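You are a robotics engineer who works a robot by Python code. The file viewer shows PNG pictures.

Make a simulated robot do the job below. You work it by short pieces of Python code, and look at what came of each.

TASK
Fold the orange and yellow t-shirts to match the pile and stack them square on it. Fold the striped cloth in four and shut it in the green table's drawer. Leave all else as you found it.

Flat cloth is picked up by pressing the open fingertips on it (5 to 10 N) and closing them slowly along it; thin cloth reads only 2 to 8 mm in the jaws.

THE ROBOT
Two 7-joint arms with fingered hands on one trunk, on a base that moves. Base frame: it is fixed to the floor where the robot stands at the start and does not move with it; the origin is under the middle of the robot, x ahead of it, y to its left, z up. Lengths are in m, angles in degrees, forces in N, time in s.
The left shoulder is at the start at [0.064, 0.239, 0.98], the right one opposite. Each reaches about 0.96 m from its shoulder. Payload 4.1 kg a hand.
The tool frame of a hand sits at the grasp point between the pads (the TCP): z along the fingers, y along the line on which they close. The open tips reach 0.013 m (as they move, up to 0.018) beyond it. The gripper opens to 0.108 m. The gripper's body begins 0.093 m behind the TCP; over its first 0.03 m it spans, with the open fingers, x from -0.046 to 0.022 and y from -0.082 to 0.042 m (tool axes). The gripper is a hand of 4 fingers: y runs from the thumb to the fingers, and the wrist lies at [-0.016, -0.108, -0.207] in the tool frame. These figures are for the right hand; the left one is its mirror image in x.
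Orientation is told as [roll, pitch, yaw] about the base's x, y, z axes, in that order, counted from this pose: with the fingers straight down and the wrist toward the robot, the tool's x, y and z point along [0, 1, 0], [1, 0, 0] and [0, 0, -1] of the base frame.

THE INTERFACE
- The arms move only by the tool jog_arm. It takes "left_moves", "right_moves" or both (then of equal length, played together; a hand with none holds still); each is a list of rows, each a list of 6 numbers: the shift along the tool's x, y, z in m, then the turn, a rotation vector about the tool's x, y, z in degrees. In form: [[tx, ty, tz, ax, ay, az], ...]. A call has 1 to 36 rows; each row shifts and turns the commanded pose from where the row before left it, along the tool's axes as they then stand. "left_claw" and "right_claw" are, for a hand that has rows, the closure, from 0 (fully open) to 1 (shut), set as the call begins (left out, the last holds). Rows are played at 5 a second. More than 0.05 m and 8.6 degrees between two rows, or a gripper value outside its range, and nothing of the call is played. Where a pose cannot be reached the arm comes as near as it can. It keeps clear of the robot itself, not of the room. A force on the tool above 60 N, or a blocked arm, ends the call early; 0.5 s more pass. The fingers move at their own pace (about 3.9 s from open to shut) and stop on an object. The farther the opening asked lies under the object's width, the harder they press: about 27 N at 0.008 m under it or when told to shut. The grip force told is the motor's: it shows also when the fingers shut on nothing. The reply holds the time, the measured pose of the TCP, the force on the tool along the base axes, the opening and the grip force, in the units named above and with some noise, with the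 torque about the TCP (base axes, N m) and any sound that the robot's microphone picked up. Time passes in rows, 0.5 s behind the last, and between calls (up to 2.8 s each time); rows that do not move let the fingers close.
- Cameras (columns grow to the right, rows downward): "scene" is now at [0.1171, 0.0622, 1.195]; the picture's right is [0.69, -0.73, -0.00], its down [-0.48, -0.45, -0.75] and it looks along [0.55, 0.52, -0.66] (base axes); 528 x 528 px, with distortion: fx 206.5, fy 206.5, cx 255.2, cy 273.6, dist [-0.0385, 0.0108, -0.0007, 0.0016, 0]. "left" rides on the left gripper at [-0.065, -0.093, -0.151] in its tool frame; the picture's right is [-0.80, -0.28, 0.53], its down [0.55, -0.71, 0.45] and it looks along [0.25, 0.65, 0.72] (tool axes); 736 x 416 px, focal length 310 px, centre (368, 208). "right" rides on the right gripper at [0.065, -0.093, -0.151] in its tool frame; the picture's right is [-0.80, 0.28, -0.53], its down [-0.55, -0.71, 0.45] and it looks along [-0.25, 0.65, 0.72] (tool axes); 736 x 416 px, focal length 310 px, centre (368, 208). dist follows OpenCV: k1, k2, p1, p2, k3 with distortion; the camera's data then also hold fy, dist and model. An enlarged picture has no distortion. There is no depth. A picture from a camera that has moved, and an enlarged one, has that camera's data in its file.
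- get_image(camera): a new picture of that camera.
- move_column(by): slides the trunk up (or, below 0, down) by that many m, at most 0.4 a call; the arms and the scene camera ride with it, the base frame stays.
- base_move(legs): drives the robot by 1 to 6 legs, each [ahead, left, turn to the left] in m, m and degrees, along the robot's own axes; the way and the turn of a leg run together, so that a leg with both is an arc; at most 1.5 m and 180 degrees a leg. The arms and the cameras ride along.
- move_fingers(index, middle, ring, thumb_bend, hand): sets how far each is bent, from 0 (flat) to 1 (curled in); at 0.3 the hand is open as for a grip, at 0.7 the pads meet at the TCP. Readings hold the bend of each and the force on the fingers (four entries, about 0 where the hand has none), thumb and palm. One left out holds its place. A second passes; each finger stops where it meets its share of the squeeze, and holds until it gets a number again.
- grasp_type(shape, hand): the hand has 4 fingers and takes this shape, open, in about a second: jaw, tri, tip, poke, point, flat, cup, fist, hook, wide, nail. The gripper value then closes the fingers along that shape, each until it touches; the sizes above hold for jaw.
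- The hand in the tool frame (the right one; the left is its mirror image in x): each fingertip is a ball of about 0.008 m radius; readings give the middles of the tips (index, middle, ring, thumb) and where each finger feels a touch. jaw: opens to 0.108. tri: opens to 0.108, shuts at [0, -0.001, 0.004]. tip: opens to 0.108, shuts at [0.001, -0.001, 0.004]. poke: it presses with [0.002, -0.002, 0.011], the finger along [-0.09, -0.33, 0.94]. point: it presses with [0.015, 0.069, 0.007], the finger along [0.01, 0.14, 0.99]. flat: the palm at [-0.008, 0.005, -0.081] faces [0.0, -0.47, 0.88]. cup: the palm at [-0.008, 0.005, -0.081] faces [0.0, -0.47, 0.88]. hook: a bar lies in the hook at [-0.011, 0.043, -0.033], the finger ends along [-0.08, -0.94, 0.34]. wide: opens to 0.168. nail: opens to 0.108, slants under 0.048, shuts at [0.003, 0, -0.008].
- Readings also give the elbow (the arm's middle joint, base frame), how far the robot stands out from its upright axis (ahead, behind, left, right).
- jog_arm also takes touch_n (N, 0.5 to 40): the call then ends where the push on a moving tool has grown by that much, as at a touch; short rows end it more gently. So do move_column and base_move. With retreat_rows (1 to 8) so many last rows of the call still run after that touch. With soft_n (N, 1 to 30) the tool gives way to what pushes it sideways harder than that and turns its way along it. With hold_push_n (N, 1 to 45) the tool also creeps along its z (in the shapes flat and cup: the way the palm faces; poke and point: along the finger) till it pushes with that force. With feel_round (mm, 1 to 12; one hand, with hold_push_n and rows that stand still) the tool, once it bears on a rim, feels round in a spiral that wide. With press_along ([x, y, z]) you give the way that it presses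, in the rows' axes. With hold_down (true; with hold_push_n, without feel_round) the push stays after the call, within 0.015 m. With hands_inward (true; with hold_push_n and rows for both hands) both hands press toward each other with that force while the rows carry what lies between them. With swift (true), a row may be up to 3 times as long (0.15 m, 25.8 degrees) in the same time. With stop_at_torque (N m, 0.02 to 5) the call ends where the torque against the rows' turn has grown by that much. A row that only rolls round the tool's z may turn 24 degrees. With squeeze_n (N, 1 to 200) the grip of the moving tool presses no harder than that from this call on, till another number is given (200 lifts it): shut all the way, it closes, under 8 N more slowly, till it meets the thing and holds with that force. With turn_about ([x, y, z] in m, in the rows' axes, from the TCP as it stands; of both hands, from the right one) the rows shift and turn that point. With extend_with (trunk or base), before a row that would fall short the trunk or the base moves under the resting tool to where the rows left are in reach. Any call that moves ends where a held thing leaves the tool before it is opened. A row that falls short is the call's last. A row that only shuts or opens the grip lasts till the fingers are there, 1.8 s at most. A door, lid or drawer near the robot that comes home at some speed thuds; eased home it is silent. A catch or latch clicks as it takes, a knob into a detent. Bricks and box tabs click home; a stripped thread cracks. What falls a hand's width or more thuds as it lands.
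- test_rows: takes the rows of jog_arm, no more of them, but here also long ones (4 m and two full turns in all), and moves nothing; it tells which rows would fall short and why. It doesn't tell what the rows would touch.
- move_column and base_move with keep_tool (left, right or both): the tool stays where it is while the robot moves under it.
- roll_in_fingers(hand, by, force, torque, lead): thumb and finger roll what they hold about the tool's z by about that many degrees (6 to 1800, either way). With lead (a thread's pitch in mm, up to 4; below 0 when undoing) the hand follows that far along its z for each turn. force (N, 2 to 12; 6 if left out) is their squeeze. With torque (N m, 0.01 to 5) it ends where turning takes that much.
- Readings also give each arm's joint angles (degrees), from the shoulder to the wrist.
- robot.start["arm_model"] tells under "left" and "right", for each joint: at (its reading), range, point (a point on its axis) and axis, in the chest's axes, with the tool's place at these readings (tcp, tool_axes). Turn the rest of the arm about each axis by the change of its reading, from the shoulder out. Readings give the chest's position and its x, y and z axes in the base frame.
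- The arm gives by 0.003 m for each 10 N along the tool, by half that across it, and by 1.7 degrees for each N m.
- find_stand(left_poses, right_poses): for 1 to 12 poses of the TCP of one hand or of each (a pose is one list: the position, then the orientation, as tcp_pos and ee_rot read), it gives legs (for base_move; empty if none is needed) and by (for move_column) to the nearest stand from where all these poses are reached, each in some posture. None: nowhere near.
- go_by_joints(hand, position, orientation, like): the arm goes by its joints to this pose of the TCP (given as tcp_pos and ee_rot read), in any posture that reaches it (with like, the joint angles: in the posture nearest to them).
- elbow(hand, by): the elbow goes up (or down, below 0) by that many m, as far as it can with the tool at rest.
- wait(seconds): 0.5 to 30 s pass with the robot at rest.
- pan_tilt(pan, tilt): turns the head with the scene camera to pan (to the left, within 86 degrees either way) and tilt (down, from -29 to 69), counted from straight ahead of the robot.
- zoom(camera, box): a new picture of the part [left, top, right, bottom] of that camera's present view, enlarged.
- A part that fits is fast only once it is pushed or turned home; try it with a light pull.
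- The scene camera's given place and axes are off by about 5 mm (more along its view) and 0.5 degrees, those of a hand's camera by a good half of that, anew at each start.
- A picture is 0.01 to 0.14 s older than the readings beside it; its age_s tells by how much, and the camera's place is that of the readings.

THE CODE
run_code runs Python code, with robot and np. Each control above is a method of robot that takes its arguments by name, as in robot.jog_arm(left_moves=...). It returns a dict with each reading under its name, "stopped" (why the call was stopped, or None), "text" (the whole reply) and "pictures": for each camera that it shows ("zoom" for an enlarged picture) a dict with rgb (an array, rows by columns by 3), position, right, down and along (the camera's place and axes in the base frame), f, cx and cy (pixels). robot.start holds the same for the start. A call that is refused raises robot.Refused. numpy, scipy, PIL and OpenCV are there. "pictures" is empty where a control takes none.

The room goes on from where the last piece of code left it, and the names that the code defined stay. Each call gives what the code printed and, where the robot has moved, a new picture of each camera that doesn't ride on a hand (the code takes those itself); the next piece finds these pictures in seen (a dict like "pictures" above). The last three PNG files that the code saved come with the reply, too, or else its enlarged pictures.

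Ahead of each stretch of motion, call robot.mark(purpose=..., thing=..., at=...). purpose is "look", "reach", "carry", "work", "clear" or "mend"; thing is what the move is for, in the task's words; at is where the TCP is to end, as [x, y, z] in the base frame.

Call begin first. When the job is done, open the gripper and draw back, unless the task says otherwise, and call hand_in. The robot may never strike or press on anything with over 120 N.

Request:
begin()

```text
The code runs in /workdir/runs/start0.
clock: 0.0
left_tcp_pos: [0.4282, 0.5207, 0.8168]
left_ee_rot: [0.1, 0.1, -0.1]
left_force: [0.0, 0.0, 0.0]
left_ft_torque: [0.0, 0.0, 0.0]
left_gripper_width: 0.1075
left_gripper_force: 0.1
left_shape: jaw
left_bend: [0.3, 0.3, 0.3, 0.3]
left_finger forces: [0.0, 0.1, 0.0, 0.1, 0.0, 0.1]
left_fingertips: [[-0.0093, 0.0611, 0.0049], [0.0107, 0.0613, 0.004], [0.0288, 0.0615, -0.0003], [0.0075, -0.0606, 0.0022]]
left_joint angles: [-15.0, 67.4, 35.3, 135.6, 69.9, -86.2, 26.8]
left_elbow: [0.029, 0.599, 0.851]
right_tcp_pos: [0.5563, 0.0812, 0.8454]
right_ee_rot: [-0.1, 0.0, 0.0]
right_force: [0.0, 0.0, 0.0]
right_ft_torque: [0.0, 0.0, 0.0]
right_gripper_width: 0.108
right_gripper_force: 0.0
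right_shape: jaw
right_bend: [0.3, 0.3, 0.3, 0.3]
right_finger forces: [0.0, 0.1, 0.0, 0.0, 0.0, 0.0]
right_fingertips: [[0.0091, 0.0609, 0.0036], [-0.0097, 0.0615, 0.0039], [-0.0273, 0.0621, -0.0003], [-0.0073, -0.0614, 0.0021]]
right_joint angles: [89.7, 27.3, -60.7, 100.4, -122.8, 100.1, -95.8]
right_elbow: [0.474, -0.267, 1.025]
trunk travel left (down, up): [-0.486, 0.454]
robot x, y, heading: [0.0012, -0.0015, -0.2]
stands out: [0.64, 0.29, 0.68, 0.33]
chest position: [0.003, 0.0021, 0.9786]
chest axes: [[1.0, 0.0, -0.0031], [0.0, 1.0, -0.0022], [0.0031, 0.0022, 1.0]]
head pan, tilt: [43.2, 41.0]
at 0 s; pictures: scene
```

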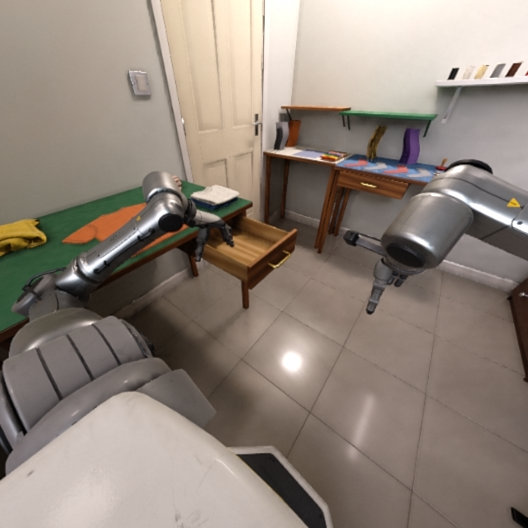

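```python
import numpy as np, json
from PIL import Image
print(robot.start.keys())
p=robot.start['pictures']['scene']
print({k:v for k,v in p.items() if k!='rgb'})
z=robot.zoom(camera='scene',box=[0,130,264,394])
print(z['text'])
Image.fromarray(z['pictures']['zoom']['rgb']).save('z1.png')
z=robot.zoom(camera='scene',box=[170,160,310,300])
Image.fromarray(z['pictures']['zoom']['rgb']).save('z2.png')
l=robot.get_image(camera='left')
Image.fromarray(l['pictures']['left']['rgb']).save('l.png')
print(json.dumps(robot.start['arm_model'],default=str))
```

```text
dict_keys(['stopped', 'text', 'clock', 'left_tcp_pos', 'left_ee_rot', 'left_force', 'left_ft_torque', 'left_gripper_width', 'left_gripper_force', 'left_shape', 'left_bend', 'left_finger forces', 'left_fingertips', 'left_joint angles', 'left_elbow', 'right_tcp_pos', 'right_ee_rot', 'right_force', 'right_ft_torque', 'right_gripper_width', 'right_gripper_force', 'right_shape', 'right_bend', 'right_finger forces', 'right_fingertips', 'right_joint angles', 'right_elbow', 'trunk travel left (down, up)', 'robot x, y, heading', 'stands out', 'chest position', 'chest axes', 'head pan, tilt', 'pictures', 'arm_model'])
{'position': array([0.1171, 0.0622, 1.195 ]), 'right': array([ 6.850e-01, -7.286e-01, -5.000e-04]), 'down': array([-0.48  , -0.4507, -0.7527]), 'along': array([ 0.5481,  0.5158, -0.6584]), 'f': 206.5, 'cx': 255.2, 'cy': 273.6, 'fy': 206.5, 'dist': array([-0.0385,  0.0108, -0.0007,  0.0016,  0.    ]), 'model': 'radial', 'age_s': 0.027}
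1.92 times; it has an f, cx and cy of its own
{"left": {"at": [-15.03, 67.4, 35.31, 135.61, 69.91, -86.18, 26.84], "range": [[-66.0, 170.0], [-23.0, 147.0], [-147.0, 147.0], [2.0, 144.0], [-164.0, 164.0], [-115.0, 115.0], [-172.0, 172.0]], "point": [[0.067, 0.1635, 0.0009], [0.0613, 0.2369, 0.0017], [0.0424, 0.3423, -0.0399], [0.0267, 0.5973, -0.1268], [0.1225, 0.5761, -0.0765], [0.3141, 0.5323, 0.05], [0.3474, 0.5325, 0.0061]], "axis": [[0.0009, -0.9547, -0.2976], [0.9666, 0.0772, -0.2446], [0.1648, -0.9175, 0.3619], [0.3983, -0.2738, -0.8754], [-0.749, 0.4538, -0.4827], [-0.3604, -0.8904, -0.2779], [-0.6047, -0.0038, 0.7965]], "slides": [false, false, false, false, false, false, false], "tcp": [0.4231, 0.5171, -0.1567], "tool_axes": [[0.0009, 1.0, 0.0055], [1.0, -0.001, 0.0036], [0.0036, 0.0055, -1.0]]}, "right": {"at": [89.73, 27.3, -60.72, 100.45, -122.81, 100.07, -95.83], "range": [[-66.0, 170.0], [-23.0, 147.0], [-147.0, 147.0], [2.0, 144.0], [-164.0, 164.0], [-115.0, 115.0], [-172.0, 172.0]], "point": [[0.067, -0.1678, 0.0001], [0.0887, -0.235, 0.0207], [0.2017, -0.2545, 0.0265], [0.4704, -0.2694, 0.0467], [0.499, -0.1657, 0.0709], [0.4416, 0.0607, 0.0772], [0.4749, 0.0609, 0.0334]], "axis": [[-0.0009, -0.956, 0.2934], [-0.0018, -0.2934, -0.956], [0.9843, -0.1693, 0.0501], [-0.0848, -0.2042, 0.9752], [-0.0262, 0.9789, 0.2027], [-0.7912, 0.1036, -0.6027], [0.6061, 0.0024, -0.7954]], "slides": [false, false, false, false, false, false, false], "tcp": [0.5509, 0.0776, -0.1292], "tool_axes": [[0.0002, 1.0, 0.0031], [1.0, -0.0002, 0.0054], [0.0054, 0.0031, -1.0]]}}
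at 0 s; pictures: z1.png, z2.png, l.png
```

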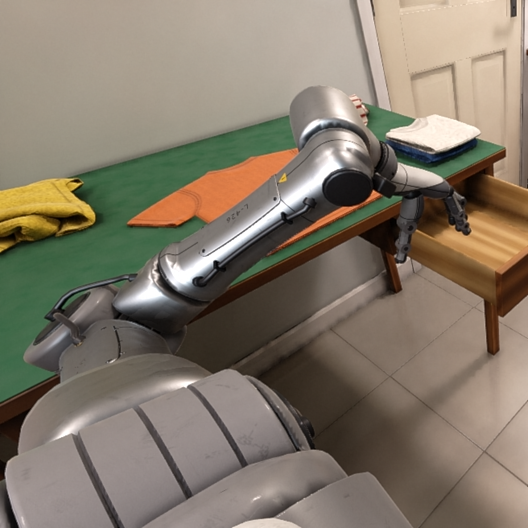

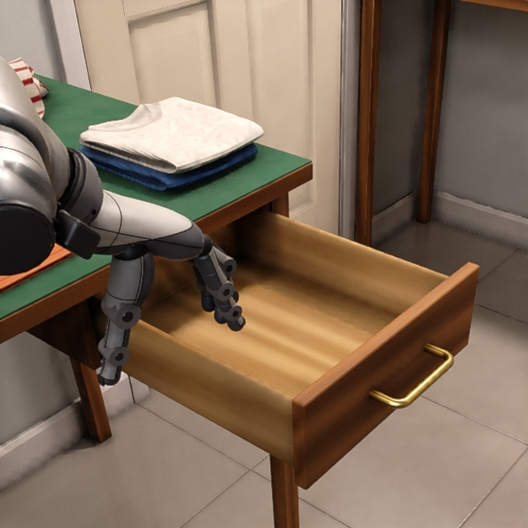

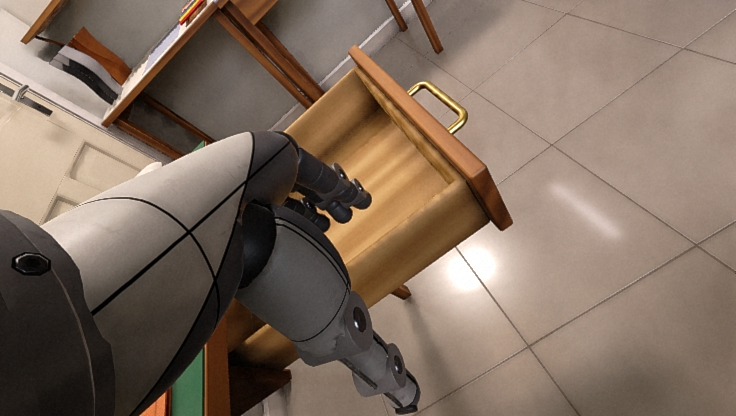

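```python
import cv2
from scipy.spatial.transform import Rotation as Rot
def ray(p,u,v):
    fy=p.get('fy',p['f'])
    if 'dist' in p and p['dist'] is not None and np.any(p['dist']):
        K=np.array([[p['f'],0,p['cx']],[0,fy,p['cy']],[0,0,1.]])
        xy=cv2.undistortPointsIter(np.array([[[u,v]]],float),K,np.array(p['dist'],float),None,None,(3,50,1e-8))[0,0]
    else:
        xy=[(u-p['cx'])/p['f'],(v-p['cy'])/fy]
    d=np.array(p['right'])*xy[0]+np.array(p['down'])*xy[1]+np.array(p['along'])
    return d/np.linalg.norm(d)
def onz(p,u,v,z):
    d=ray(p,u,v);o=np.array(p['position']);return o+d*(z-o[2])/d[2]
def proj(p,P):
    P=np.atleast_2d(np.array(P,float))-np.array(p['position'])
    X=P@np.array(p['right']);Y=P@np.array(p['down']);Z=P@np.array(p['along'])
    x=X/Z;y=Y/Z
    if 'dist' in p and p['dist'] is not None:
        k1,k2,p1,p2,k3=p['dist'];r2=x*x+y*y
        rr=1+k1*r2+k2*r2**2+k3*r2**3
        x,y=x*rr+2*p1*x*y+p2*(r2+2*x*x), y*rr+p1*(r2+2*y*y)+2*p2*x*y
    out=np.stack([x*p['f']+p['cx'],y*p.get('fy',p['f'])+p['cy']],1)
    out[Z<=0]=-1e4
    return out
def tri(obs):
    A=np.zeros((3,3));b=np.zeros(3)
    for p,u,v in obs:
        d=ray(p,u,v);M=np.eye(3)-np.outer(d,d);A+=M;b+=M@np.array(p['position'])
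    X=np.linalg.solve(A,b)
    return X,[np.linalg.norm(np.cross(X-np.array(p['position']),ray(p,u,v))) for p,u,v in obs]
def save(p,name,s=1):
    im=Image.fromarray(p['rgb'])
    if s!=1: im=im.resize((int(im.width*s),int(im.height*s)),Image.LANCZOS)
    im.save(name)
def zoom(cam,box,name=None,s=1):
    p=robot.zoom(camera=cam,box=[int(b) for b in box])['pictures']['zoom']
    if name: save(p,name,s)
    return p
def img(cam,name=None,s=1):
    p=robot.get_image(camera=cam)['pictures'][cam]
    if name: save(p,name,s)
    return p
np.set_printoptions(precision=4,suppress=True,linewidth=160)
Z2=z['pictures']['zoom'];L0=l['pictures']['left'];S0=p
R0=img('right','r.png')
print(tri([(Z2,472,262),(L0,353,46)]))
print(tri([(Z2,296,402),(L0,488,172)]))
print(tri([(Z2,306,487),(L0,511,223)]))
print(tri([(Z2,312,161),(L0,203,142)]))
Z1=zoom('scene',[0,130,264,394])
for zz in (0.7,0.75):
  print([onz(Z1,u,v,zz) for u,v in [(505,149),(0,405),(0,190),(370,105),(127,224),(270,254),(80,180)]])
```

```text
(array([0.7784, 0.4588, 0.774 ]), [np.float64(0.004461695157523821), np.float64(0.004461695157523822)])
(array([0.4729, 0.4298, 0.7767]), [np.float64(0.002017815281288561), np.float64(0.00201781528128867)])
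(array([0.4832, 0.4292, 0.6669]), [np.float64(0.0008848990478073539), np.float64(0.0008848990478073477)])
(array([0.8274, 0.7473, 0.7943]), [np.float64(0.003519274481349506), np.float64(0.0035192744813494214)])
[array([0.9915, 0.9104, 0.7   ]), array([-0.1511,  0.8014,  0.7   ]), array([-0.1103,  1.6902,  0.7   ]), array([0.9409, 1.6051, 0.7   ]), array([0.0802, 1.246 , 0.7   ]), array([0.2584, 0.8867, 0.7   ]), array([0.0432, 1.6105, 0.7   ])]
[array([0.9031, 0.8247, 0.75  ]), array([-0.124 ,  0.7267,  0.75  ]), array([-0.0874,  1.5258,  0.75  ]), array([0.8577, 1.4492, 0.75  ]), array([0.0839, 1.1264, 0.75  ]), array([0.2441, 0.8035, 0.75  ]), array([0.0507, 1.4541, 0.75  ])]
at 0 s; pictures: r.png
```

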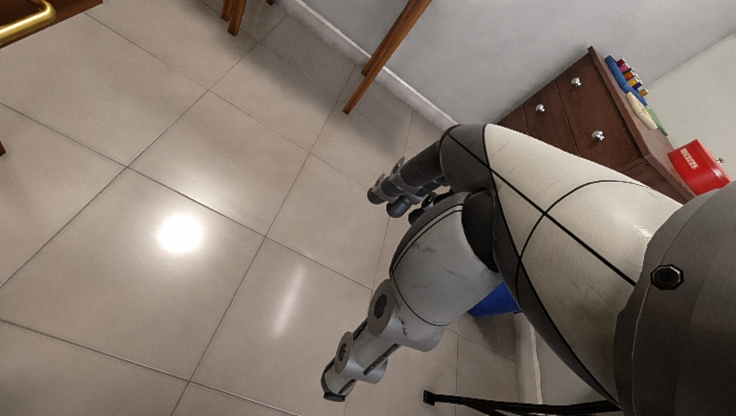

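```python
robot.mark(purpose='look',thing='green table with the t-shirts',at=[0.428,0.521,1.137])
r=robot.move_column(by=0.32)
r=robot.pan_tilt(pan=80,tilt=42)
print(r['text'])
S1=img('scene','s.png',2)
L1=img('left','l.png')
```

```text
clock: 5.8
left_tcp_pos: [0.4282, 0.5208, 1.1366]
left_ee_rot: [0.0, 0.2, -0.1]
left_force: [-0.4, -0.7, -0.7]
left_ft_torque: [0.07, -0.07, -0.04]
left_gripper_width: 0.1075
left_gripper_force: 0.1
left_shape: jaw
left_bend: [0.3, 0.3, 0.3, 0.3]
left_finger forces: [0.1, 0.0, 0.0, 0.1, 0.1, 0.0]
left_fingertips: [[-0.0093, 0.0611, 0.0049], [0.0107, 0.0613, 0.004], [0.0288, 0.0615, -0.0003], [0.0075, -0.0606, 0.0022]]
left_joint angles: [-15.1, 67.3, 35.4, 135.8, 70.0, -86.3, 26.9]
left_elbow: [0.029, 0.599, 1.17]
right_tcp_pos: [0.5563, 0.0814, 1.1655]
right_ee_rot: [-0.1, 0.1, 0.0]
right_force: [0.8, 1.3, -0.2]
right_ft_torque: [-0.1, 0.14, -0.08]
right_gripper_width: 0.108
right_gripper_force: 0.0
right_shape: jaw
right_bend: [0.3, 0.3, 0.3, 0.3]
right_finger forces: [0.0, 0.0, 0.0, 0.0, 0.0, 0.0]
right_fingertips: [[0.0091, 0.0609, 0.0036], [-0.0097, 0.0615, 0.0039], [-0.0273, 0.0621, -0.0003], [-0.0073, -0.0614, 0.0021]]
right_joint angles: [89.6, 27.3, -60.6, 100.6, -122.8, 100.3, -95.8]
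right_elbow: [0.474, -0.267, 1.344]
trunk travel left (down, up): [-0.806, 0.134]
robot x, y, heading: [0.0012, -0.0015, -0.2]
stands out: [0.64, 0.29, 0.68, 0.33]
chest position: [0.004, 0.0029, 1.2986]
chest axes: [[1.0, 0.0, -0.0031], [0.0, 1.0, -0.0022], [0.0031, 0.0022, 1.0]]
head pan, tilt: [80.1, 41.9]
at 6 s; pictures: scene, s.png, l.png
```

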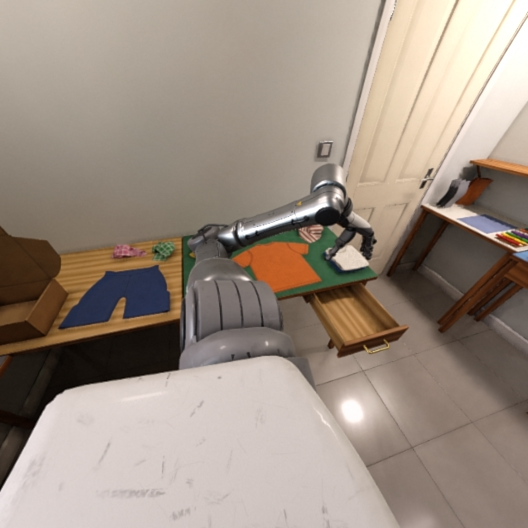

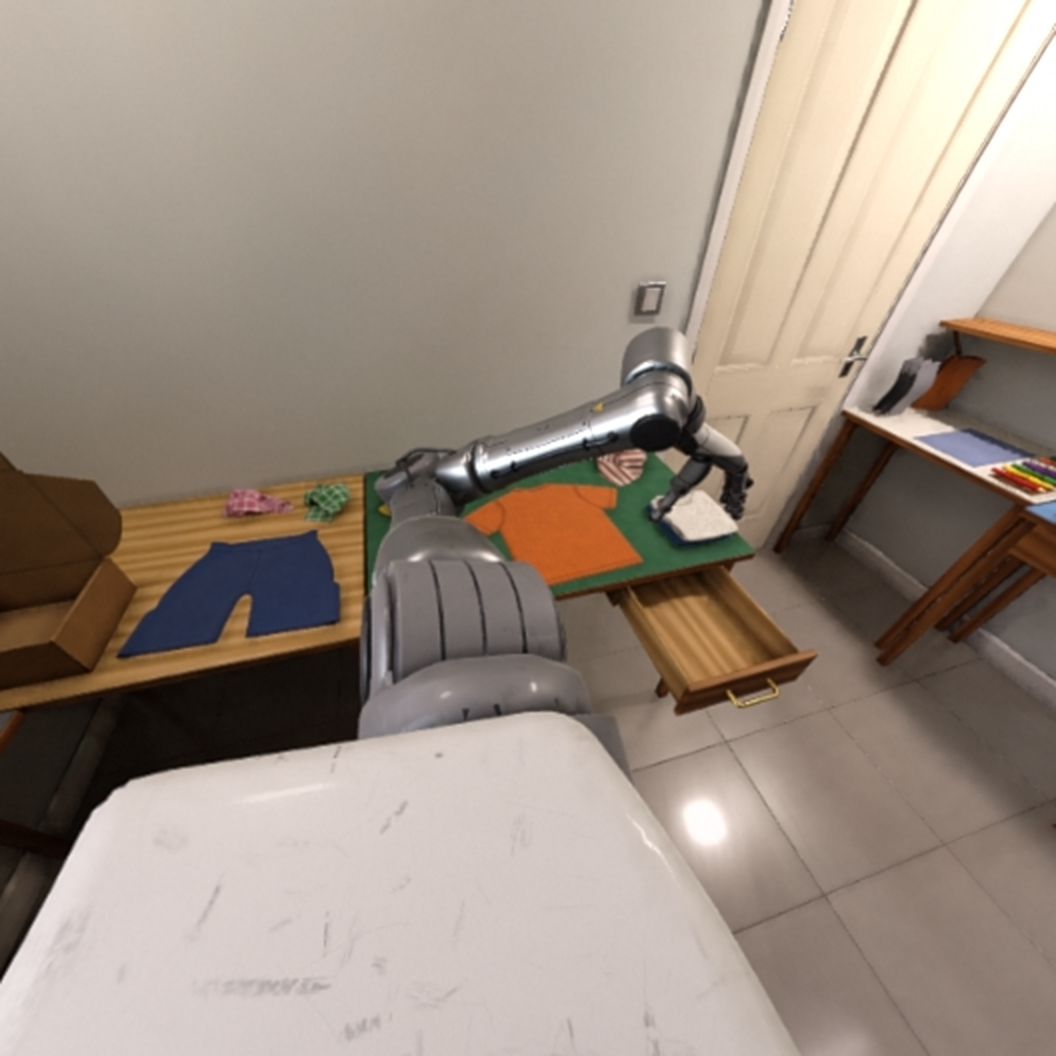

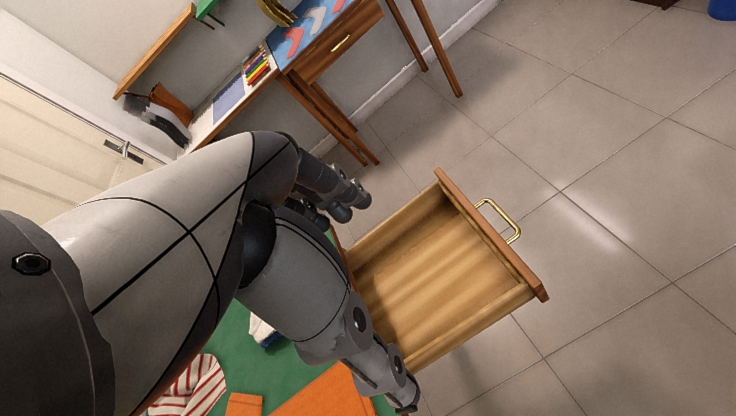

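```python
Z3=zoom('scene',[225,200,385,360],'z1.png',2)
Z4=zoom('scene',[315,228,385,298],'z2.png',2)
Z5=zoom('scene',[150,200,310,360],'z3.png',2)
```

```text
at 6 s; pictures: z1.png, z2.png, z3.png
```

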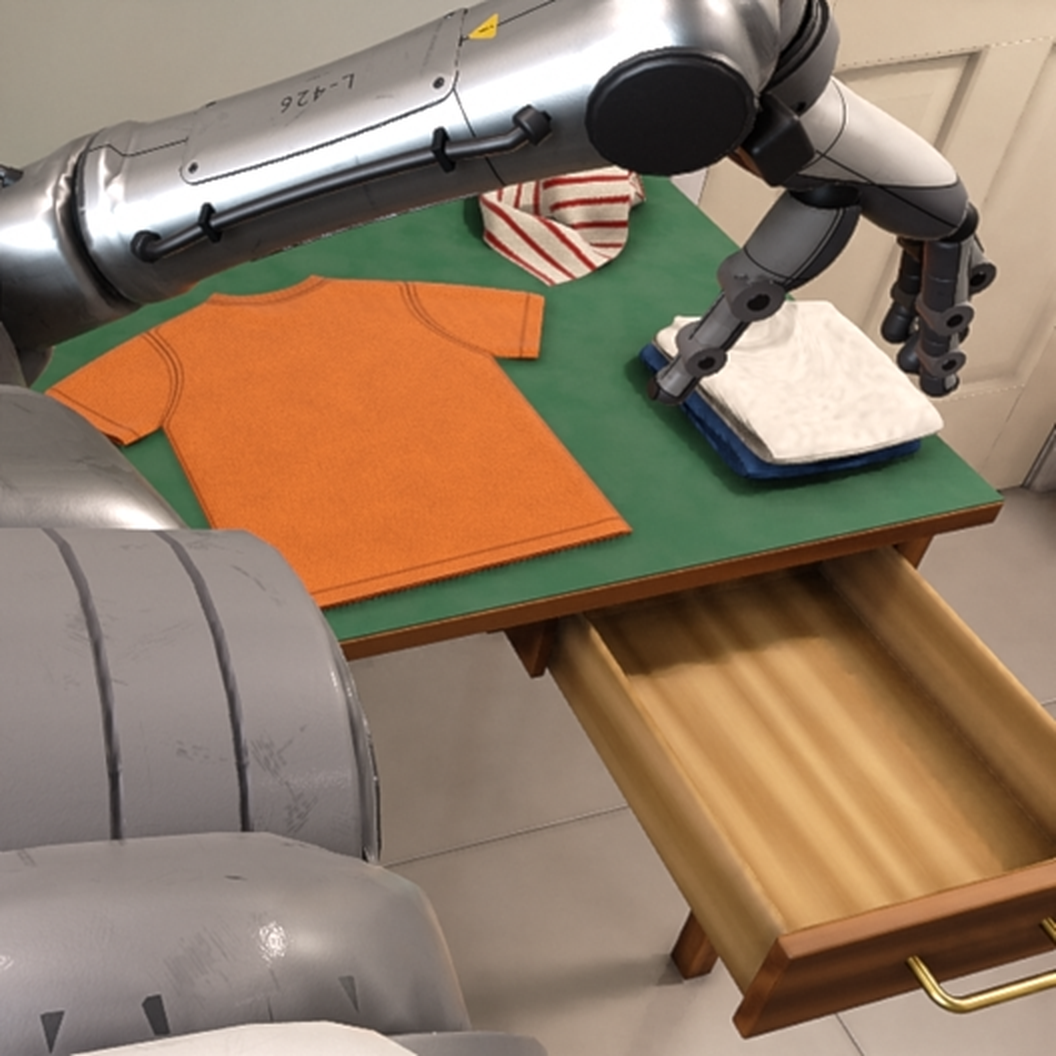

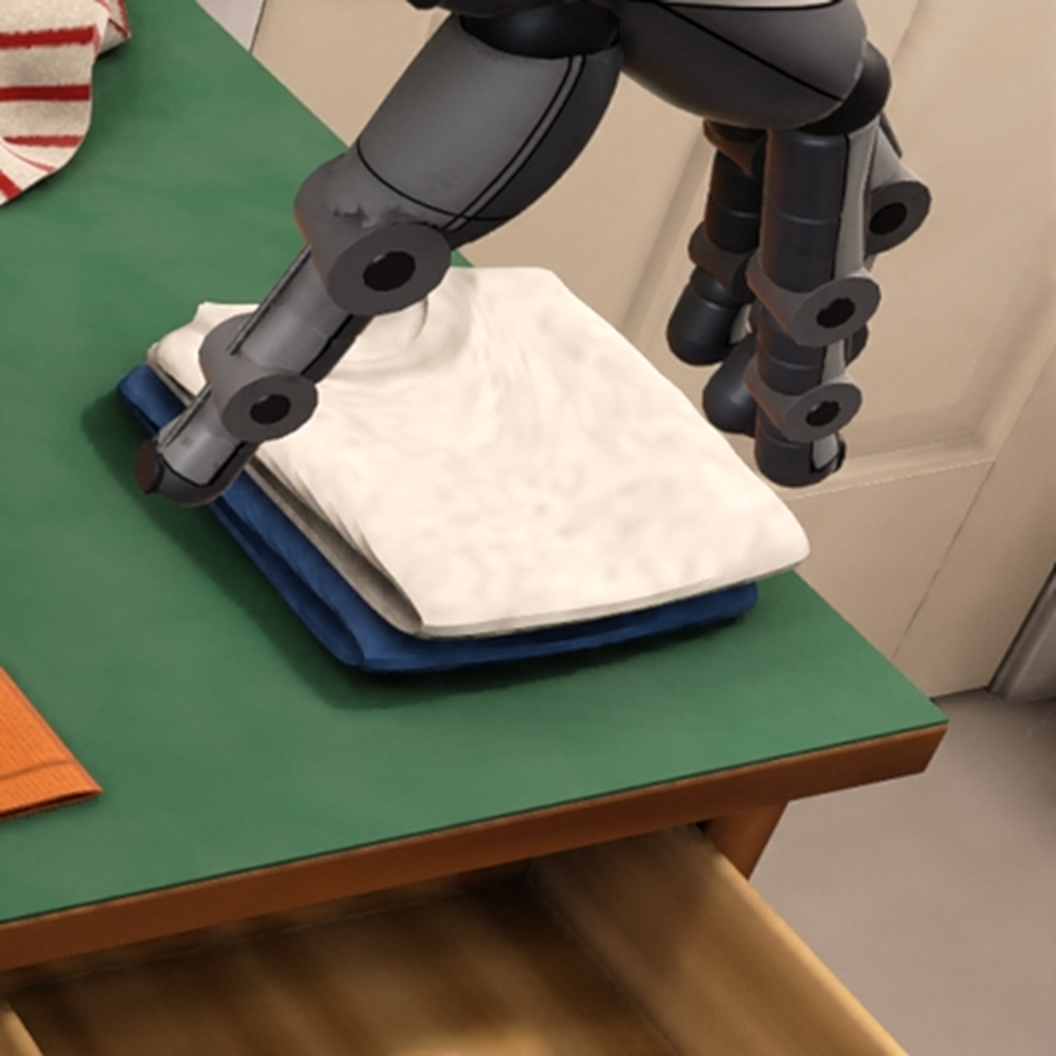

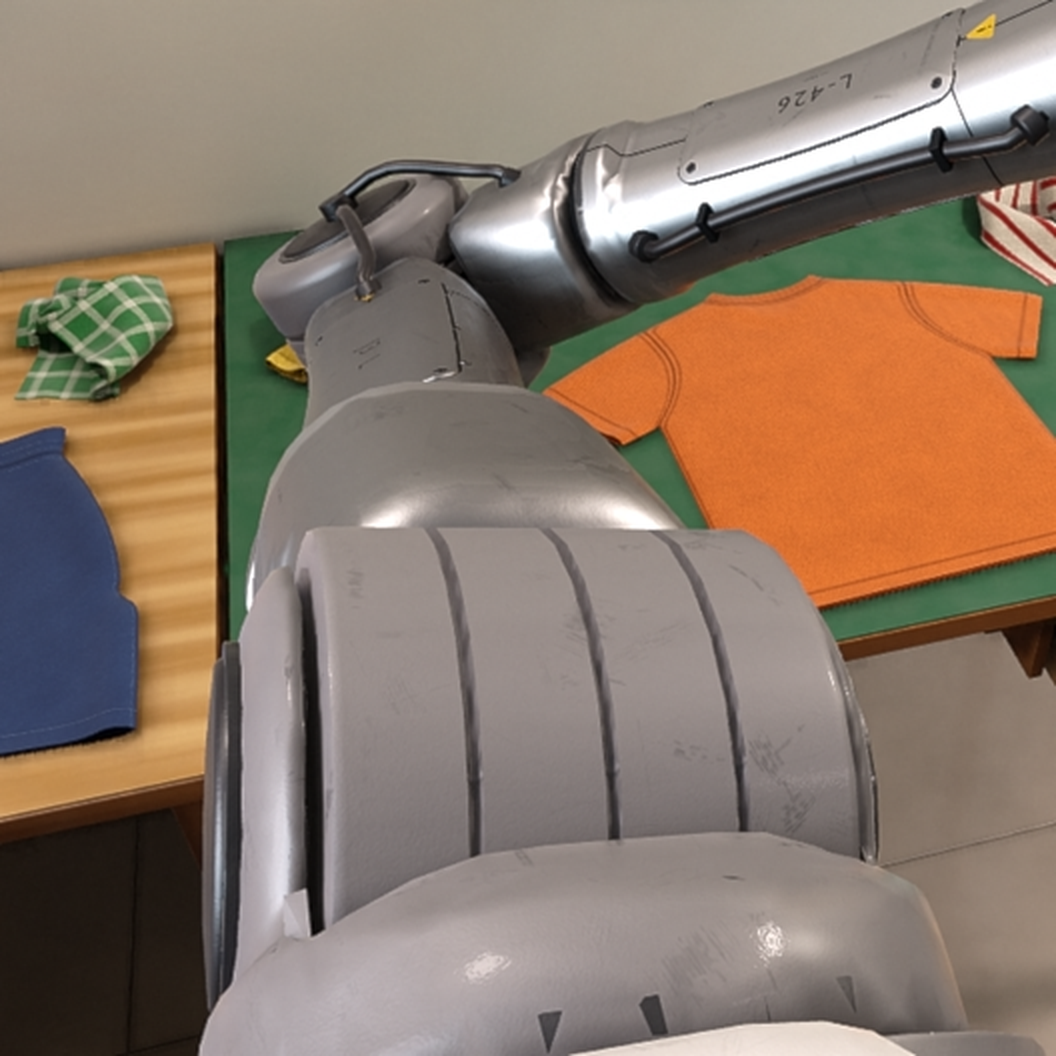

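```python
print(tri([(Z2,312,161),(Z4,946/2,720/2)]))
print(tri([(Z2,296,402),(Z3,781/2,937/2),(L0,488,172)]))
print(tri([(Z1,127,224),(Z3,47/2,391/2)]))
print('hem',tri([(Z3,632/2,531/2),(L1,339,362)]))
print('slv',tri([(Z3,538/2,358/2),(L1,263,397)]))
print('white front-right',tri([(Z2,264,133),(Z4,809/2,555/2)]))
print('white front-left',tri([(Z2,176,170),(Z4,422/2,632/2)]))
print('white back-right',tri([(Z2,174,97),(Z4,549/2,269/2)]))
ZT=0.80
def top(p,x0,x1,y0,y1,z,res=0.001):
    xs=np.arange(x0,x1,res);ys=np.arange(y1,y0,-res)
    X,Y=np.meshgrid(xs,ys)
    uv=proj(p,np.stack([X.ravel(),Y.ravel(),np.full(X.size,z)],1)).astype(np.float32)
    return cv2.remap(p['rgb'],uv[:,0].reshape(X.shape),uv[:,1].reshape(X.shape),cv2.INTER_CUBIC)
for n,(u,v) in dict(tabFR=(1002,502),tabF=(342,643),hemR=(632,531),hem=(320,607),pitR=(495,358),slvR=(544,296),slvR2=(538,358),shR=(405,283),nR=(315,276),nL=(215,295),shL=(150,330),pitL=(163,427),slvL=(47,391),slvL2=(124,446),tabB=(668,177),tabB2=(330,236)).items():
    print(n,onz(Z3,u/2,v/2,ZT))
print(onz(Z5,224/2,241/2,ZT),onz(Z5,229/2,630/2,ZT),onz(Z5,0,820/2,ZT))
```

```text
(array([0.8156, 0.736 , 0.8047]), [np.float64(0.0009804566189841382), np.float64(0.0009804566189840483)])
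(array([0.4753, 0.4314, 0.7775]), [np.float64(0.001058536256945611), np.float64(0.005180934148205309), np.float64(0.004616687004554322)])
(array([0.0919, 1.0068, 0.8009]), [np.float64(0.0042570148609109935), np.float64(0.004257014860910958)])
hem (array([0.5261, 0.7862, 0.7813]), [np.float64(0.01242324219812), np.float64(0.012423242198120006)])
slv (array([0.5131, 0.9464, 0.8254]), [np.float64(0.0014324976053145366), np.float64(0.0014324976053147114)])
white front-right (array([0.7909, 0.7967, 0.8321]), [np.float64(0.0016485772956522208), np.float64(0.001648577295652252)])
white front-left (array([0.634 , 0.7781, 0.8362]), [np.float64(0.002263287050667619), np.float64(0.0022632870506675176)])
white back-right (array([0.7768, 0.9583, 0.8451]), [np.float64(0.003127979526142159), np.float64(0.0031279795261421515)])
tabFR [0.8188 0.7376 0.8   ]
tabF [0.2745 0.6865 0.8   ]
hemR [0.5211 0.7575 0.8   ]
hem [0.2675 0.7225 0.8   ]
pitR [0.4917 0.9867 0.8   ]
slvR [0.5694 1.0716 0.8   ]
slvR2 [0.5292 0.98   0.8   ]
shR [0.4471 1.1158 0.8   ]
nR [0.3655 1.1426 0.8   ]
nL [0.2652 1.1278 0.8   ]
shL [0.1966 1.0827 0.8   ]
pitL [0.1871 0.9437 0.8   ]
slvL [0.0961 1.0093 0.8   ]
slvL2 [0.1518 0.9251 0.8   ]
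tabB [0.7799 1.2614 0.8   ]
tabB2 [0.3973 1.2102 0.8   ]
[-0.197   1.3074  0.8   ] [-0.1494  0.7741  0.8   ] [-0.277   0.6365  0.8   ]
at 6 s; pictures: none, as the robot has not moved
```

```python
TH=np.radians(5.3);O=np.array([0.8188,0.7376,0]);U=np.array([np.cos(TH),np.sin(TH),0]);V=np.array([-np.sin(TH),np.cos(TH),0]);W=np.array([0,0,1.])
def B(u,v,z): return O+U*u+V*v+W*z
def T(P): P=np.array(P)-O; return np.array([P@U,P@V,P@W])
print(T([0,0,0]),T([0.4753,0.4314,0.7775]),T([0.7784,0.4588,0.774]))
for zz in (0.2,0.3,0.4): print([onz(S0,u,v,zz) for u,v in [(225,448),(272,447),(330,520)]])
robot.mark(purpose='look',thing='green table with the t-shirts',at=[0.428,0.521,1.137])
r=robot.pan_tilt(pan=0,tilt=56)
S2=img('scene','s.png',2)
print({k:v for k,v in S2.items() if k!='rgb'})
```

```text
[-0.8834 -0.6588  0.    ] [-0.3703 -0.2732  0.7775] [-0.066  -0.2739  0.774 ]
[array([0.1387, 0.2409, 0.2   ]), array([0.2628, 0.1141, 0.2   ]), array([ 0.2481, -0.1338,  0.2   ])]
[array([0.1365, 0.2229, 0.3   ]), array([0.2481, 0.1089, 0.3   ]), array([ 0.2349, -0.1141,  0.3   ])]
[array([0.1343, 0.2049, 0.4   ]), array([0.2335, 0.1036, 0.4   ]), array([ 0.2218, -0.0944,  0.4   ])]
{'position': array([0.1276, 0.0035, 1.4938]), 'right': array([ 0.0026, -1.    ,  0.0022]), 'down': array([-0.8314, -0.0034, -0.5557]), 'along': array([ 0.5557, -0.0004, -0.8314]), 'f': 206.5, 'cx': 255.2, 'cy': 273.6, 'fy': 206.5, 'dist': array([-0.0385,  0.0108, -0.0007,  0.0016,  0.    ]), 'model': 'radial', 'age_s': 0.035}
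at 8 s; pictures: scene, s.png
```

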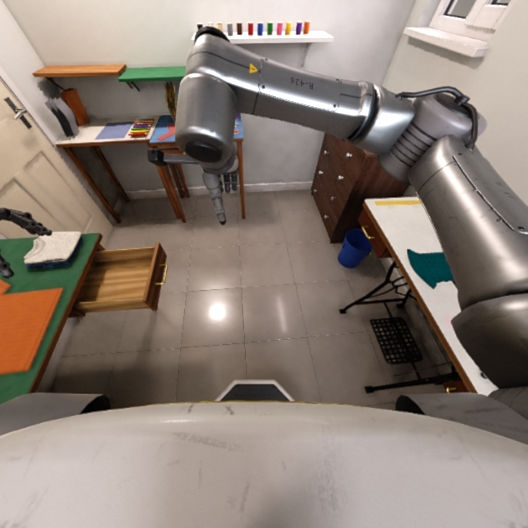

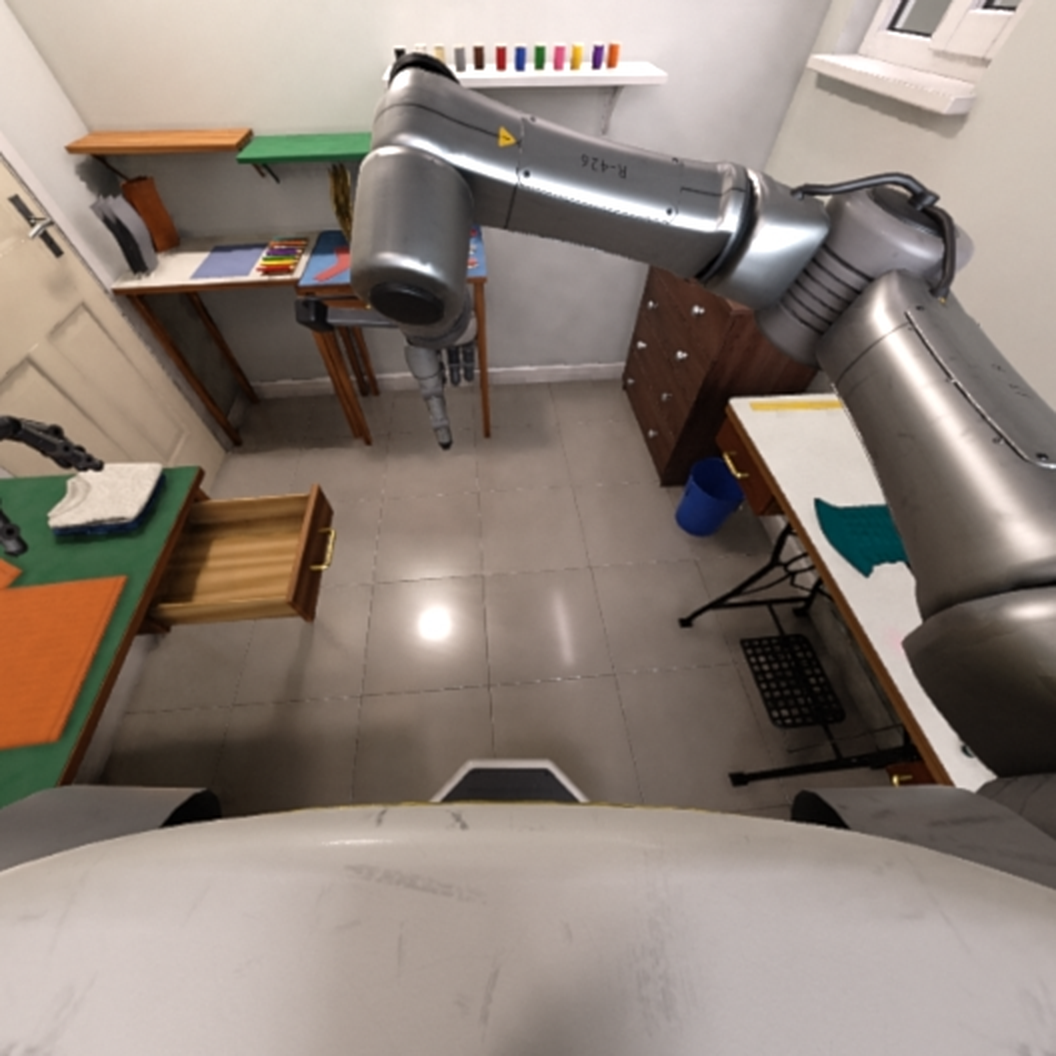

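```python
Z6=zoom('scene',[15,215,95,295],'z1.png',2)
Z7=zoom('scene',[0,220,180,400],'z2.png',2)
print(r['text'])
```

```text
clock: 7.7
left_tcp_pos: [0.4281, 0.5208, 1.1367]
left_ee_rot: [0.0, 0.2, -0.1]
left_force: [-0.4, -0.9, -0.5]
left_ft_torque: [0.09, -0.07, -0.02]
left_gripper_width: 0.1075
left_gripper_force: 0.0
left_shape: jaw
left_bend: [0.3, 0.3, 0.3, 0.3]
left_finger forces: [0.0, 0.0, 0.0, 0.1, 0.0, 0.1]
left_fingertips: [[-0.0093, 0.0611, 0.0049], [0.0107, 0.0613, 0.004], [0.0288, 0.0615, -0.0003], [0.0075, -0.0606, 0.0022]]
left_joint angles: [-15.1, 67.3, 35.5, 135.8, 70.0, -86.3, 26.9]
left_elbow: [0.029, 0.599, 1.17]
right_tcp_pos: [0.5562, 0.0815, 1.1657]
right_ee_rot: [-0.1, 0.1, 0.0]
right_force: [0.8, 1.3, -0.3]
right_ft_torque: [-0.11, 0.14, -0.09]
right_gripper_width: 0.108
right_gripper_force: 0.0
right_shape: jaw
right_bend: [0.3, 0.3, 0.3, 0.3]
right_finger forces: [0.1, 0.0, 0.1, 0.0, 0.0, 0.1]
right_fingertips: [[0.0091, 0.0609, 0.0036], [-0.0097, 0.0615, 0.0039], [-0.0273, 0.0621, -0.0003], [-0.0073, -0.0614, 0.0021]]
right_joint angles: [89.7, 27.3, -60.6, 100.6, -122.8, 100.3, -95.8]
right_elbow: [0.474, -0.267, 1.344]
trunk travel left (down, up): [-0.806, 0.134]
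robot x, y, heading: [0.0012, -0.0015, -0.2]
stands out: [0.64, 0.29, 0.68, 0.33]
chest position: [0.0041, 0.0028, 1.2986]
chest axes: [[1.0, 0.0, -0.0031], [0.0, 1.0, -0.0022], [0.0031, 0.0022, 1.0]]
head pan, tilt: [0.1, 56.1]
at 8 s; pictures: z1.png, z2.png
```

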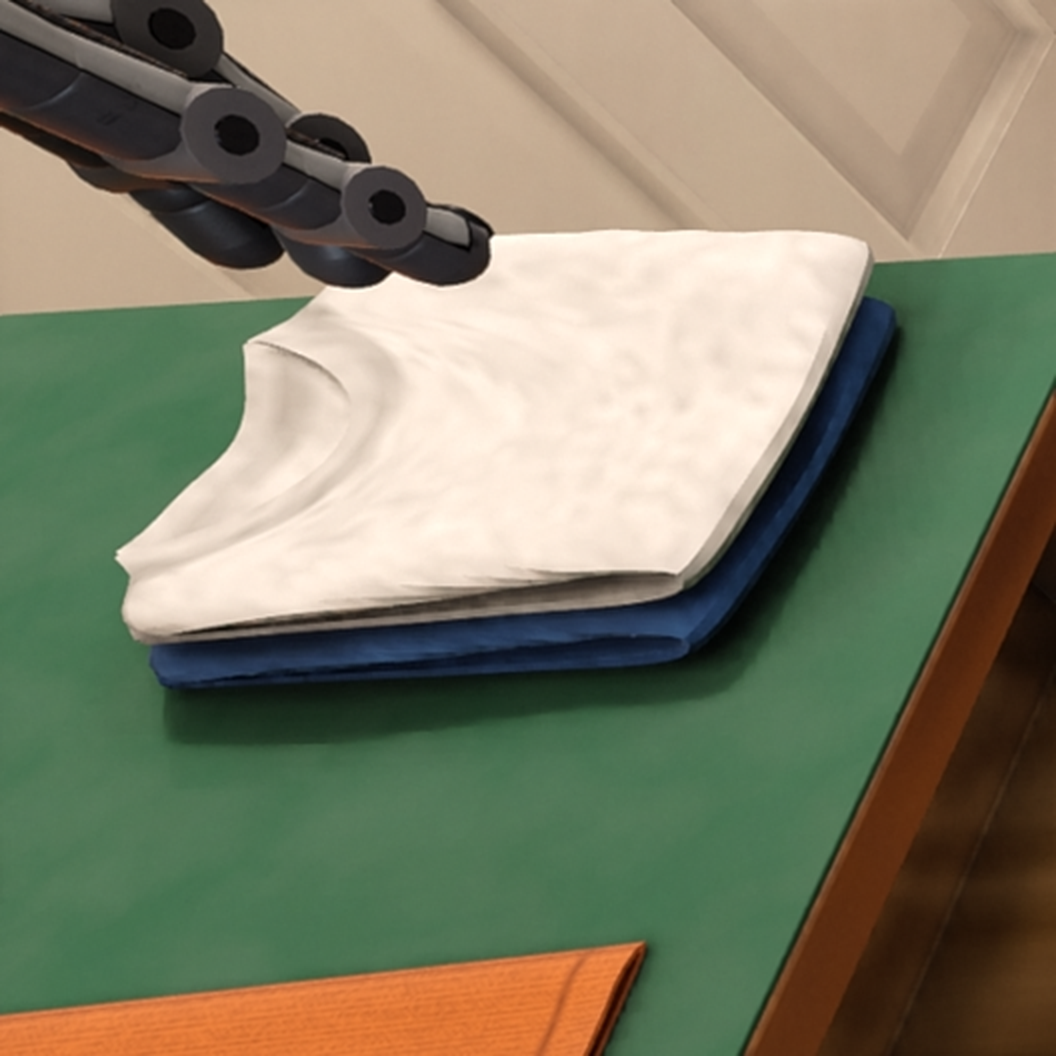

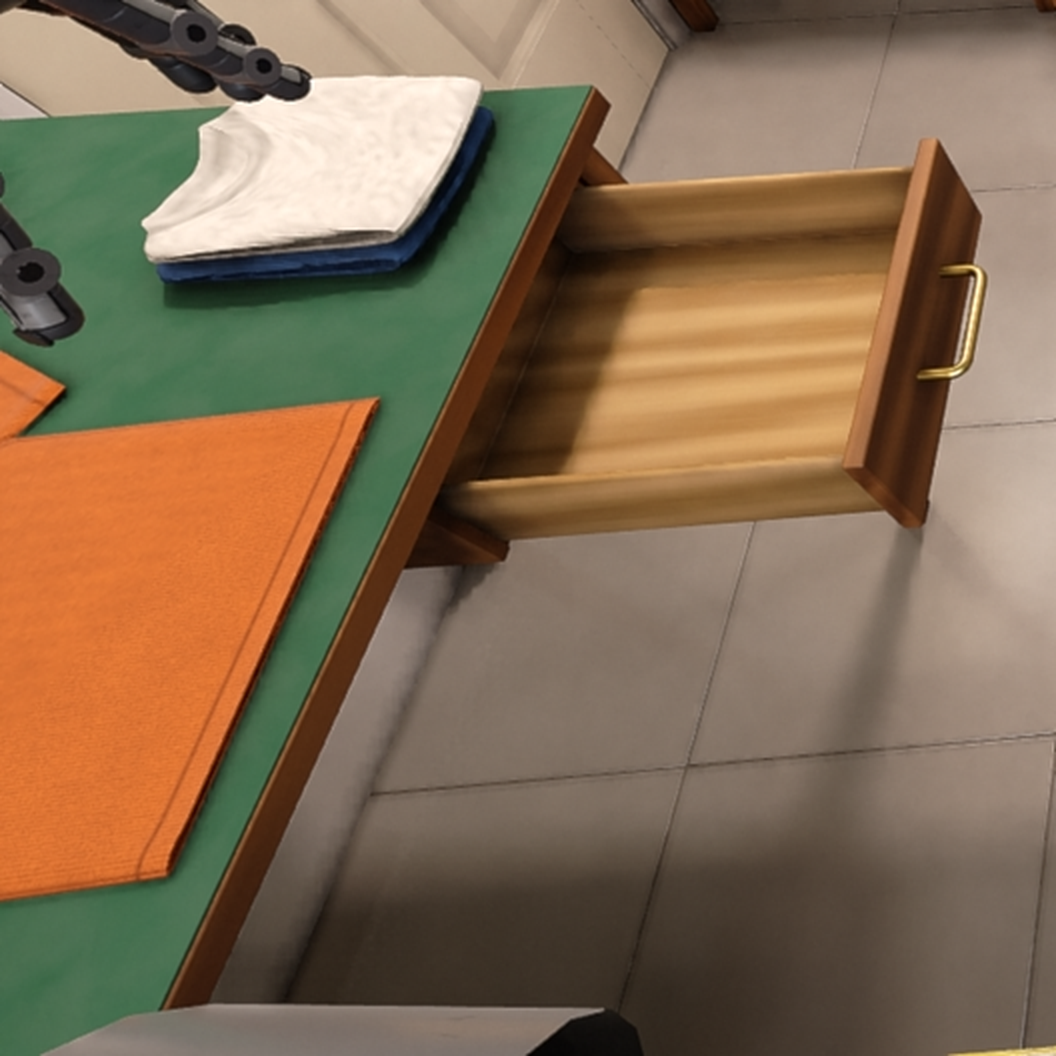

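```python
R0m=np.array([[0,1,0],[1,0,0],[0,0,-1.]]).T
def Rm(rpy): return Rot.from_euler('xyz',rpy,degrees=True).as_matrix()@R0m
def rpy(R): return Rot.from_matrix(R@R0m.T).as_euler('xyz',degrees=True)
def pose(r,h): return np.array(r[h+'_tcp_pos'],float),Rm(r[h+'_ee_rot'])
def row(a,b):
    return list(map(float,np.r_[a[1].T@(b[0]-a[0]),np.degrees(Rot.from_matrix(a[1].T@b[1]).as_rotvec())]))
def rows_of(start,poses):
    out=[];c=start
    for q in poses: out.append(row(c,q));c=q
    return out
last=r
cur=pose(r,'right')
for tgt in ([0.0,-0.08,0.72],[0.08,-0.08,0.72],[-0.1,-0.08,0.72]):
    ps=[(np.array([0.4,-0.35,0.8]),Rm([0,0,0])),(np.array([tgt[0],-0.38,0.72]),Rm([0,0,0]))]+[(np.array([tgt[0],y,0.72]),Rm([0,0,0])) for y in np.arange(-0.36,-0.05,0.02)]
    t=robot.test_rows(right_moves=rows_of(cur,ps))
    print(t['text'],t.keys())
```

```text
right hand would fall short: row 2, 3, 4, 5, 6, 7, 8, 9, 10, 11, 12, 13, 14, 15, 16, 17, 18 (row 2: joint 1, 5 at its end (1 is at the shoulder); short by 0.05 m and 0.0 degrees; no clear posture reaches the last pose from here; it does with the base -0.071 m ahead and 0.071 to the left; with extend_with the robot looks for a place from which the rows are in reach)
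right fingertips at the last pose, as now bent (base frame): [[0.061, -0.051, 0.715], [0.062, -0.07, 0.715], [0.062, -0.088, 0.719], [-0.061, -0.067, 0.717]] dict_keys(['stopped', 'text', 'right hand would fall short', 'right fingertips at the last pose, as now bent (base frame)', 'pictures'])
right hand would fall short: row 7, 8, 9, 10, 11, 12, 13, 14, 15, 16, 17, 18 (row 7: joint 5, 7 at its end (1 is at the shoulder); short by 0.011 m and 1.0 degrees; no clear posture reaches the last pose from here; it does with the base 0.0 m ahead and 0.1 to the left; it does with the tool turned by [0.0, 15.0, 0.0] degrees about the base axes; with extend_with the robot looks for a place from which the rows are in reach)
right fingertips at the last pose, as now bent (base frame): [[0.141, -0.051, 0.716], [0.142, -0.07, 0.716], [0.142, -0.088, 0.72], [0.019, -0.067, 0.717]] dict_keys(['stopped', 'text', 'right hand would fall short', 'right fingertips at the last pose, as now bent (base frame)', 'pictures'])
right hand would fall short: row 2, 3, 4, 5, 6, 7, 8, 9, 10, 11, 12, 13, 14, 15, 16, 17, 18 (row 2: joint 1, 5 at its end (1 is at the shoulder); short by 0.172 m and 0.0 degrees; no clear posture reaches the last pose from here; it does with the base 0.0 m ahead and 0.1 to the left; with extend_with the robot looks for a place from which the rows are in reach)
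right fingertips at the last pose, as now bent (base frame): [[-0.039, -0.051, 0.715], [-0.038, -0.07, 0.715], [-0.038, -0.088, 0.719], [-0.161, -0.067, 0.717]] dict_keys(['stopped', 'text', 'right hand would fall short', 'right fingertips at the last pose, as now bent (base frame)', 'pictures'])
at 8 s; pictures: scene
```

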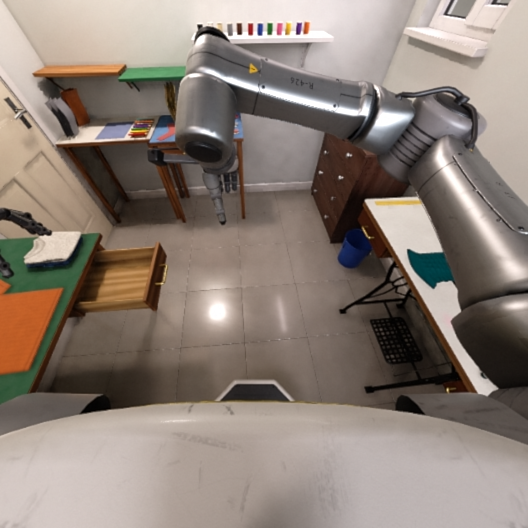

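```python
for x in (0.2,0.14,0.08,0.0):
    Rr=Rm([0,-35,90])
    ps=[(np.array([0.35,-0.25,0.8]),Rr),(np.array([x,-0.25,0.72]),Rr)]+[(np.array([x,y,0.72]),Rr) for y in np.arange(-0.23,0.02,0.02)]
    t=robot.test_rows(right_moves=rows_of(cur,ps))
    print(x,t['text'])
```

```text
0.2 every row is in reach
right fingertips at the last pose, as now bent (base frame): [[0.191, 0.062, 0.752], [0.21, 0.063, 0.752], [0.228, 0.061, 0.755], [0.207, -0.039, 0.683]]
0.14 right hand would fall short: row 2, 3, 4, 5, 6, 7, 8, 9, 10, 11, 12, 13, 14, 15 (row 2: joint 5, 7 at its end (1 is at the shoulder); short by 0.042 m and 1.0 degrees; another posture of the arm reaches the last pose; with extend_with the robot looks for a place from which the rows are in reach)
right fingertips at the last pose, as now bent (base frame): [[0.131, 0.062, 0.751], [0.15, 0.063, 0.752], [0.168, 0.061, 0.755], [0.147, -0.039, 0.683]]
0.08 right hand would fall short: row 2, 3, 4, 5, 6, 7, 8, 9, 10, 11, 12, 13, 14, 15 (row 2: joint 5, 7 at its end (1 is at the shoulder); short by 0.102 m and 0.0 degrees; another posture of the arm reaches the last pose; with extend_with the robot looks for a place from which the rows are in reach)
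right fingertips at the last pose, as now bent (base frame): [[0.071, 0.062, 0.751], [0.09, 0.063, 0.752], [0.108, 0.061, 0.755], [0.087, -0.039, 0.683]]
0.0 right hand would fall short: row 2, 3, 4, 5, 6, 7, 8, 9, 10, 11, 12, 13, 14, 15 (row 2: joint 5, 7 at its end (1 is at the shoulder); short by 0.181 m and 1.0 degrees; another posture of the arm reaches the last pose; with extend_with the robot looks for a place from which the rows are in reach)
right fingertips at the last pose, as now bent (base frame): [[-0.009, 0.062, 0.751], [0.01, 0.063, 0.752], [0.028, 0.061, 0.755], [0.007, -0.039, 0.683]]
at 8 s; pictures: scene
```

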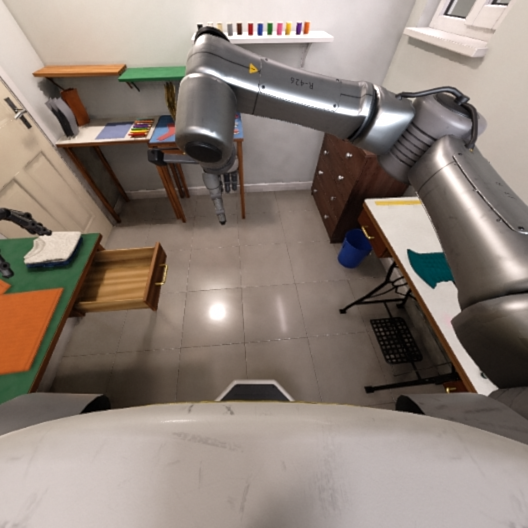

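```python
Rr=Rm([0,-35,90])
for z_ in (0.72,0.9):
  for x in (0.05,0.0,-0.05,-0.1,-0.15,-0.2):
    s=''
    for y in (-0.2,-0.14,-0.08,0.0):
        t=robot.test_rows(right_moves=rows_of(cur,[(np.array([x,y,z_]),Rr)]))['text']
        s+=' ok ' if ('another posture' in t or 'every row' in t) else (' NO ')
    print(z_,x,s,t[:200].replace('\n',' '))
```

```text
0.72 0.05  ok  ok  ok  ok  right hand would fall short: row 1 (row 1: joint 4, 5 at its end (1 is at the shoulder); short by 0.4 m and 56.0 degrees; another posture of the arm reaches the last pose; with extend_with the robot l
0.72 0.0  ok  ok  ok  ok  right hand would fall short: row 1 (row 1: joint 4 at its end (1 is at the shoulder); short by 0.45 m and 60.0 degrees; another posture of the arm reaches the last pose; with extend_with the robot loo
0.72 -0.05  ok  NO  NO  NO  right hand would fall short: row 1 (row 1: joint 4 at its end (1 is at the shoulder); short by 0.492 m and 62.0 degrees; no clear posture reaches the last pose from here; it does with the base -0.071 
0.72 -0.1  ok  NO  NO  NO  right hand would fall short: row 1 (row 1: joint 4 at its end (1 is at the shoulder); short by 0.531 m and 64.0 degrees; no clear posture reaches the last pose from here; it does with the base -0.071 
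0.72 -0.15  ok  NO  NO  NO  right hand would fall short: row 1 (row 1: joint 4 at its end (1 is at the shoulder); short by 0.575 m and 66.0 degrees; no clear posture reaches the last pose from here; it does with the base 0.1 m a
0.72 -0.2  ok  NO  NO  NO  right hand would fall short: row 1 (row 1: joint 4 at its end (1 is at the shoulder); short by 0.608 m and 65.0 degrees; no clear posture reaches the last pose from here; it does with the base 0.1 m a
0.9 0.05  ok  ok  ok  ok  right hand would fall short: row 1 (row 1: joint 4 at its end (1 is at the shoulder); short by 0.365 m and 61.0 degrees; another posture of the arm reaches the last pose; with extend_with the robot lo
0.9 0.0  ok  ok  ok  ok  right hand would fall short: row 1 (row 1: joint 4 at its end (1 is at the shoulder); short by 0.407 m and 63.0 degrees; another posture of the arm reaches the last pose; with extend_with the robot lo
0.9 -0.05  ok  NO  NO  NO  right hand would fall short: row 1 (row 1: joint 4 at its end (1 is at the shoulder); short by 0.448 m and 64.0 degrees; no clear posture reaches the last pose from here; it does with the base -0.071 
0.9 -0.1  ok  NO  NO  NO  right hand would fall short: row 1 (row 1: joint 4 at its end (1 is at the shoulder); short by 0.49 m and 65.0 degrees; no clear posture reaches the last pose from here; it does with the base -0.071 m
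0.9 -0.15  ok  NO  NO  NO  right hand would fall short: row 1 (row 1: joint 4 at its end (1 is at the shoulder); short by 0.531 m and 66.0 degrees; no clear posture reaches the last pose from here; it does with the base 0.1 m a
0.9 -0.2  ok  NO  NO  NO  right hand would fall short: row 1 (row 1: joint 4 at its end (1 is at the shoulder); short by 0.573 m and 68.0 degrees; the last pose is in reach with the trunk moved by -0.8 m; with extend_with the
at 8 s; pictures: scene
```

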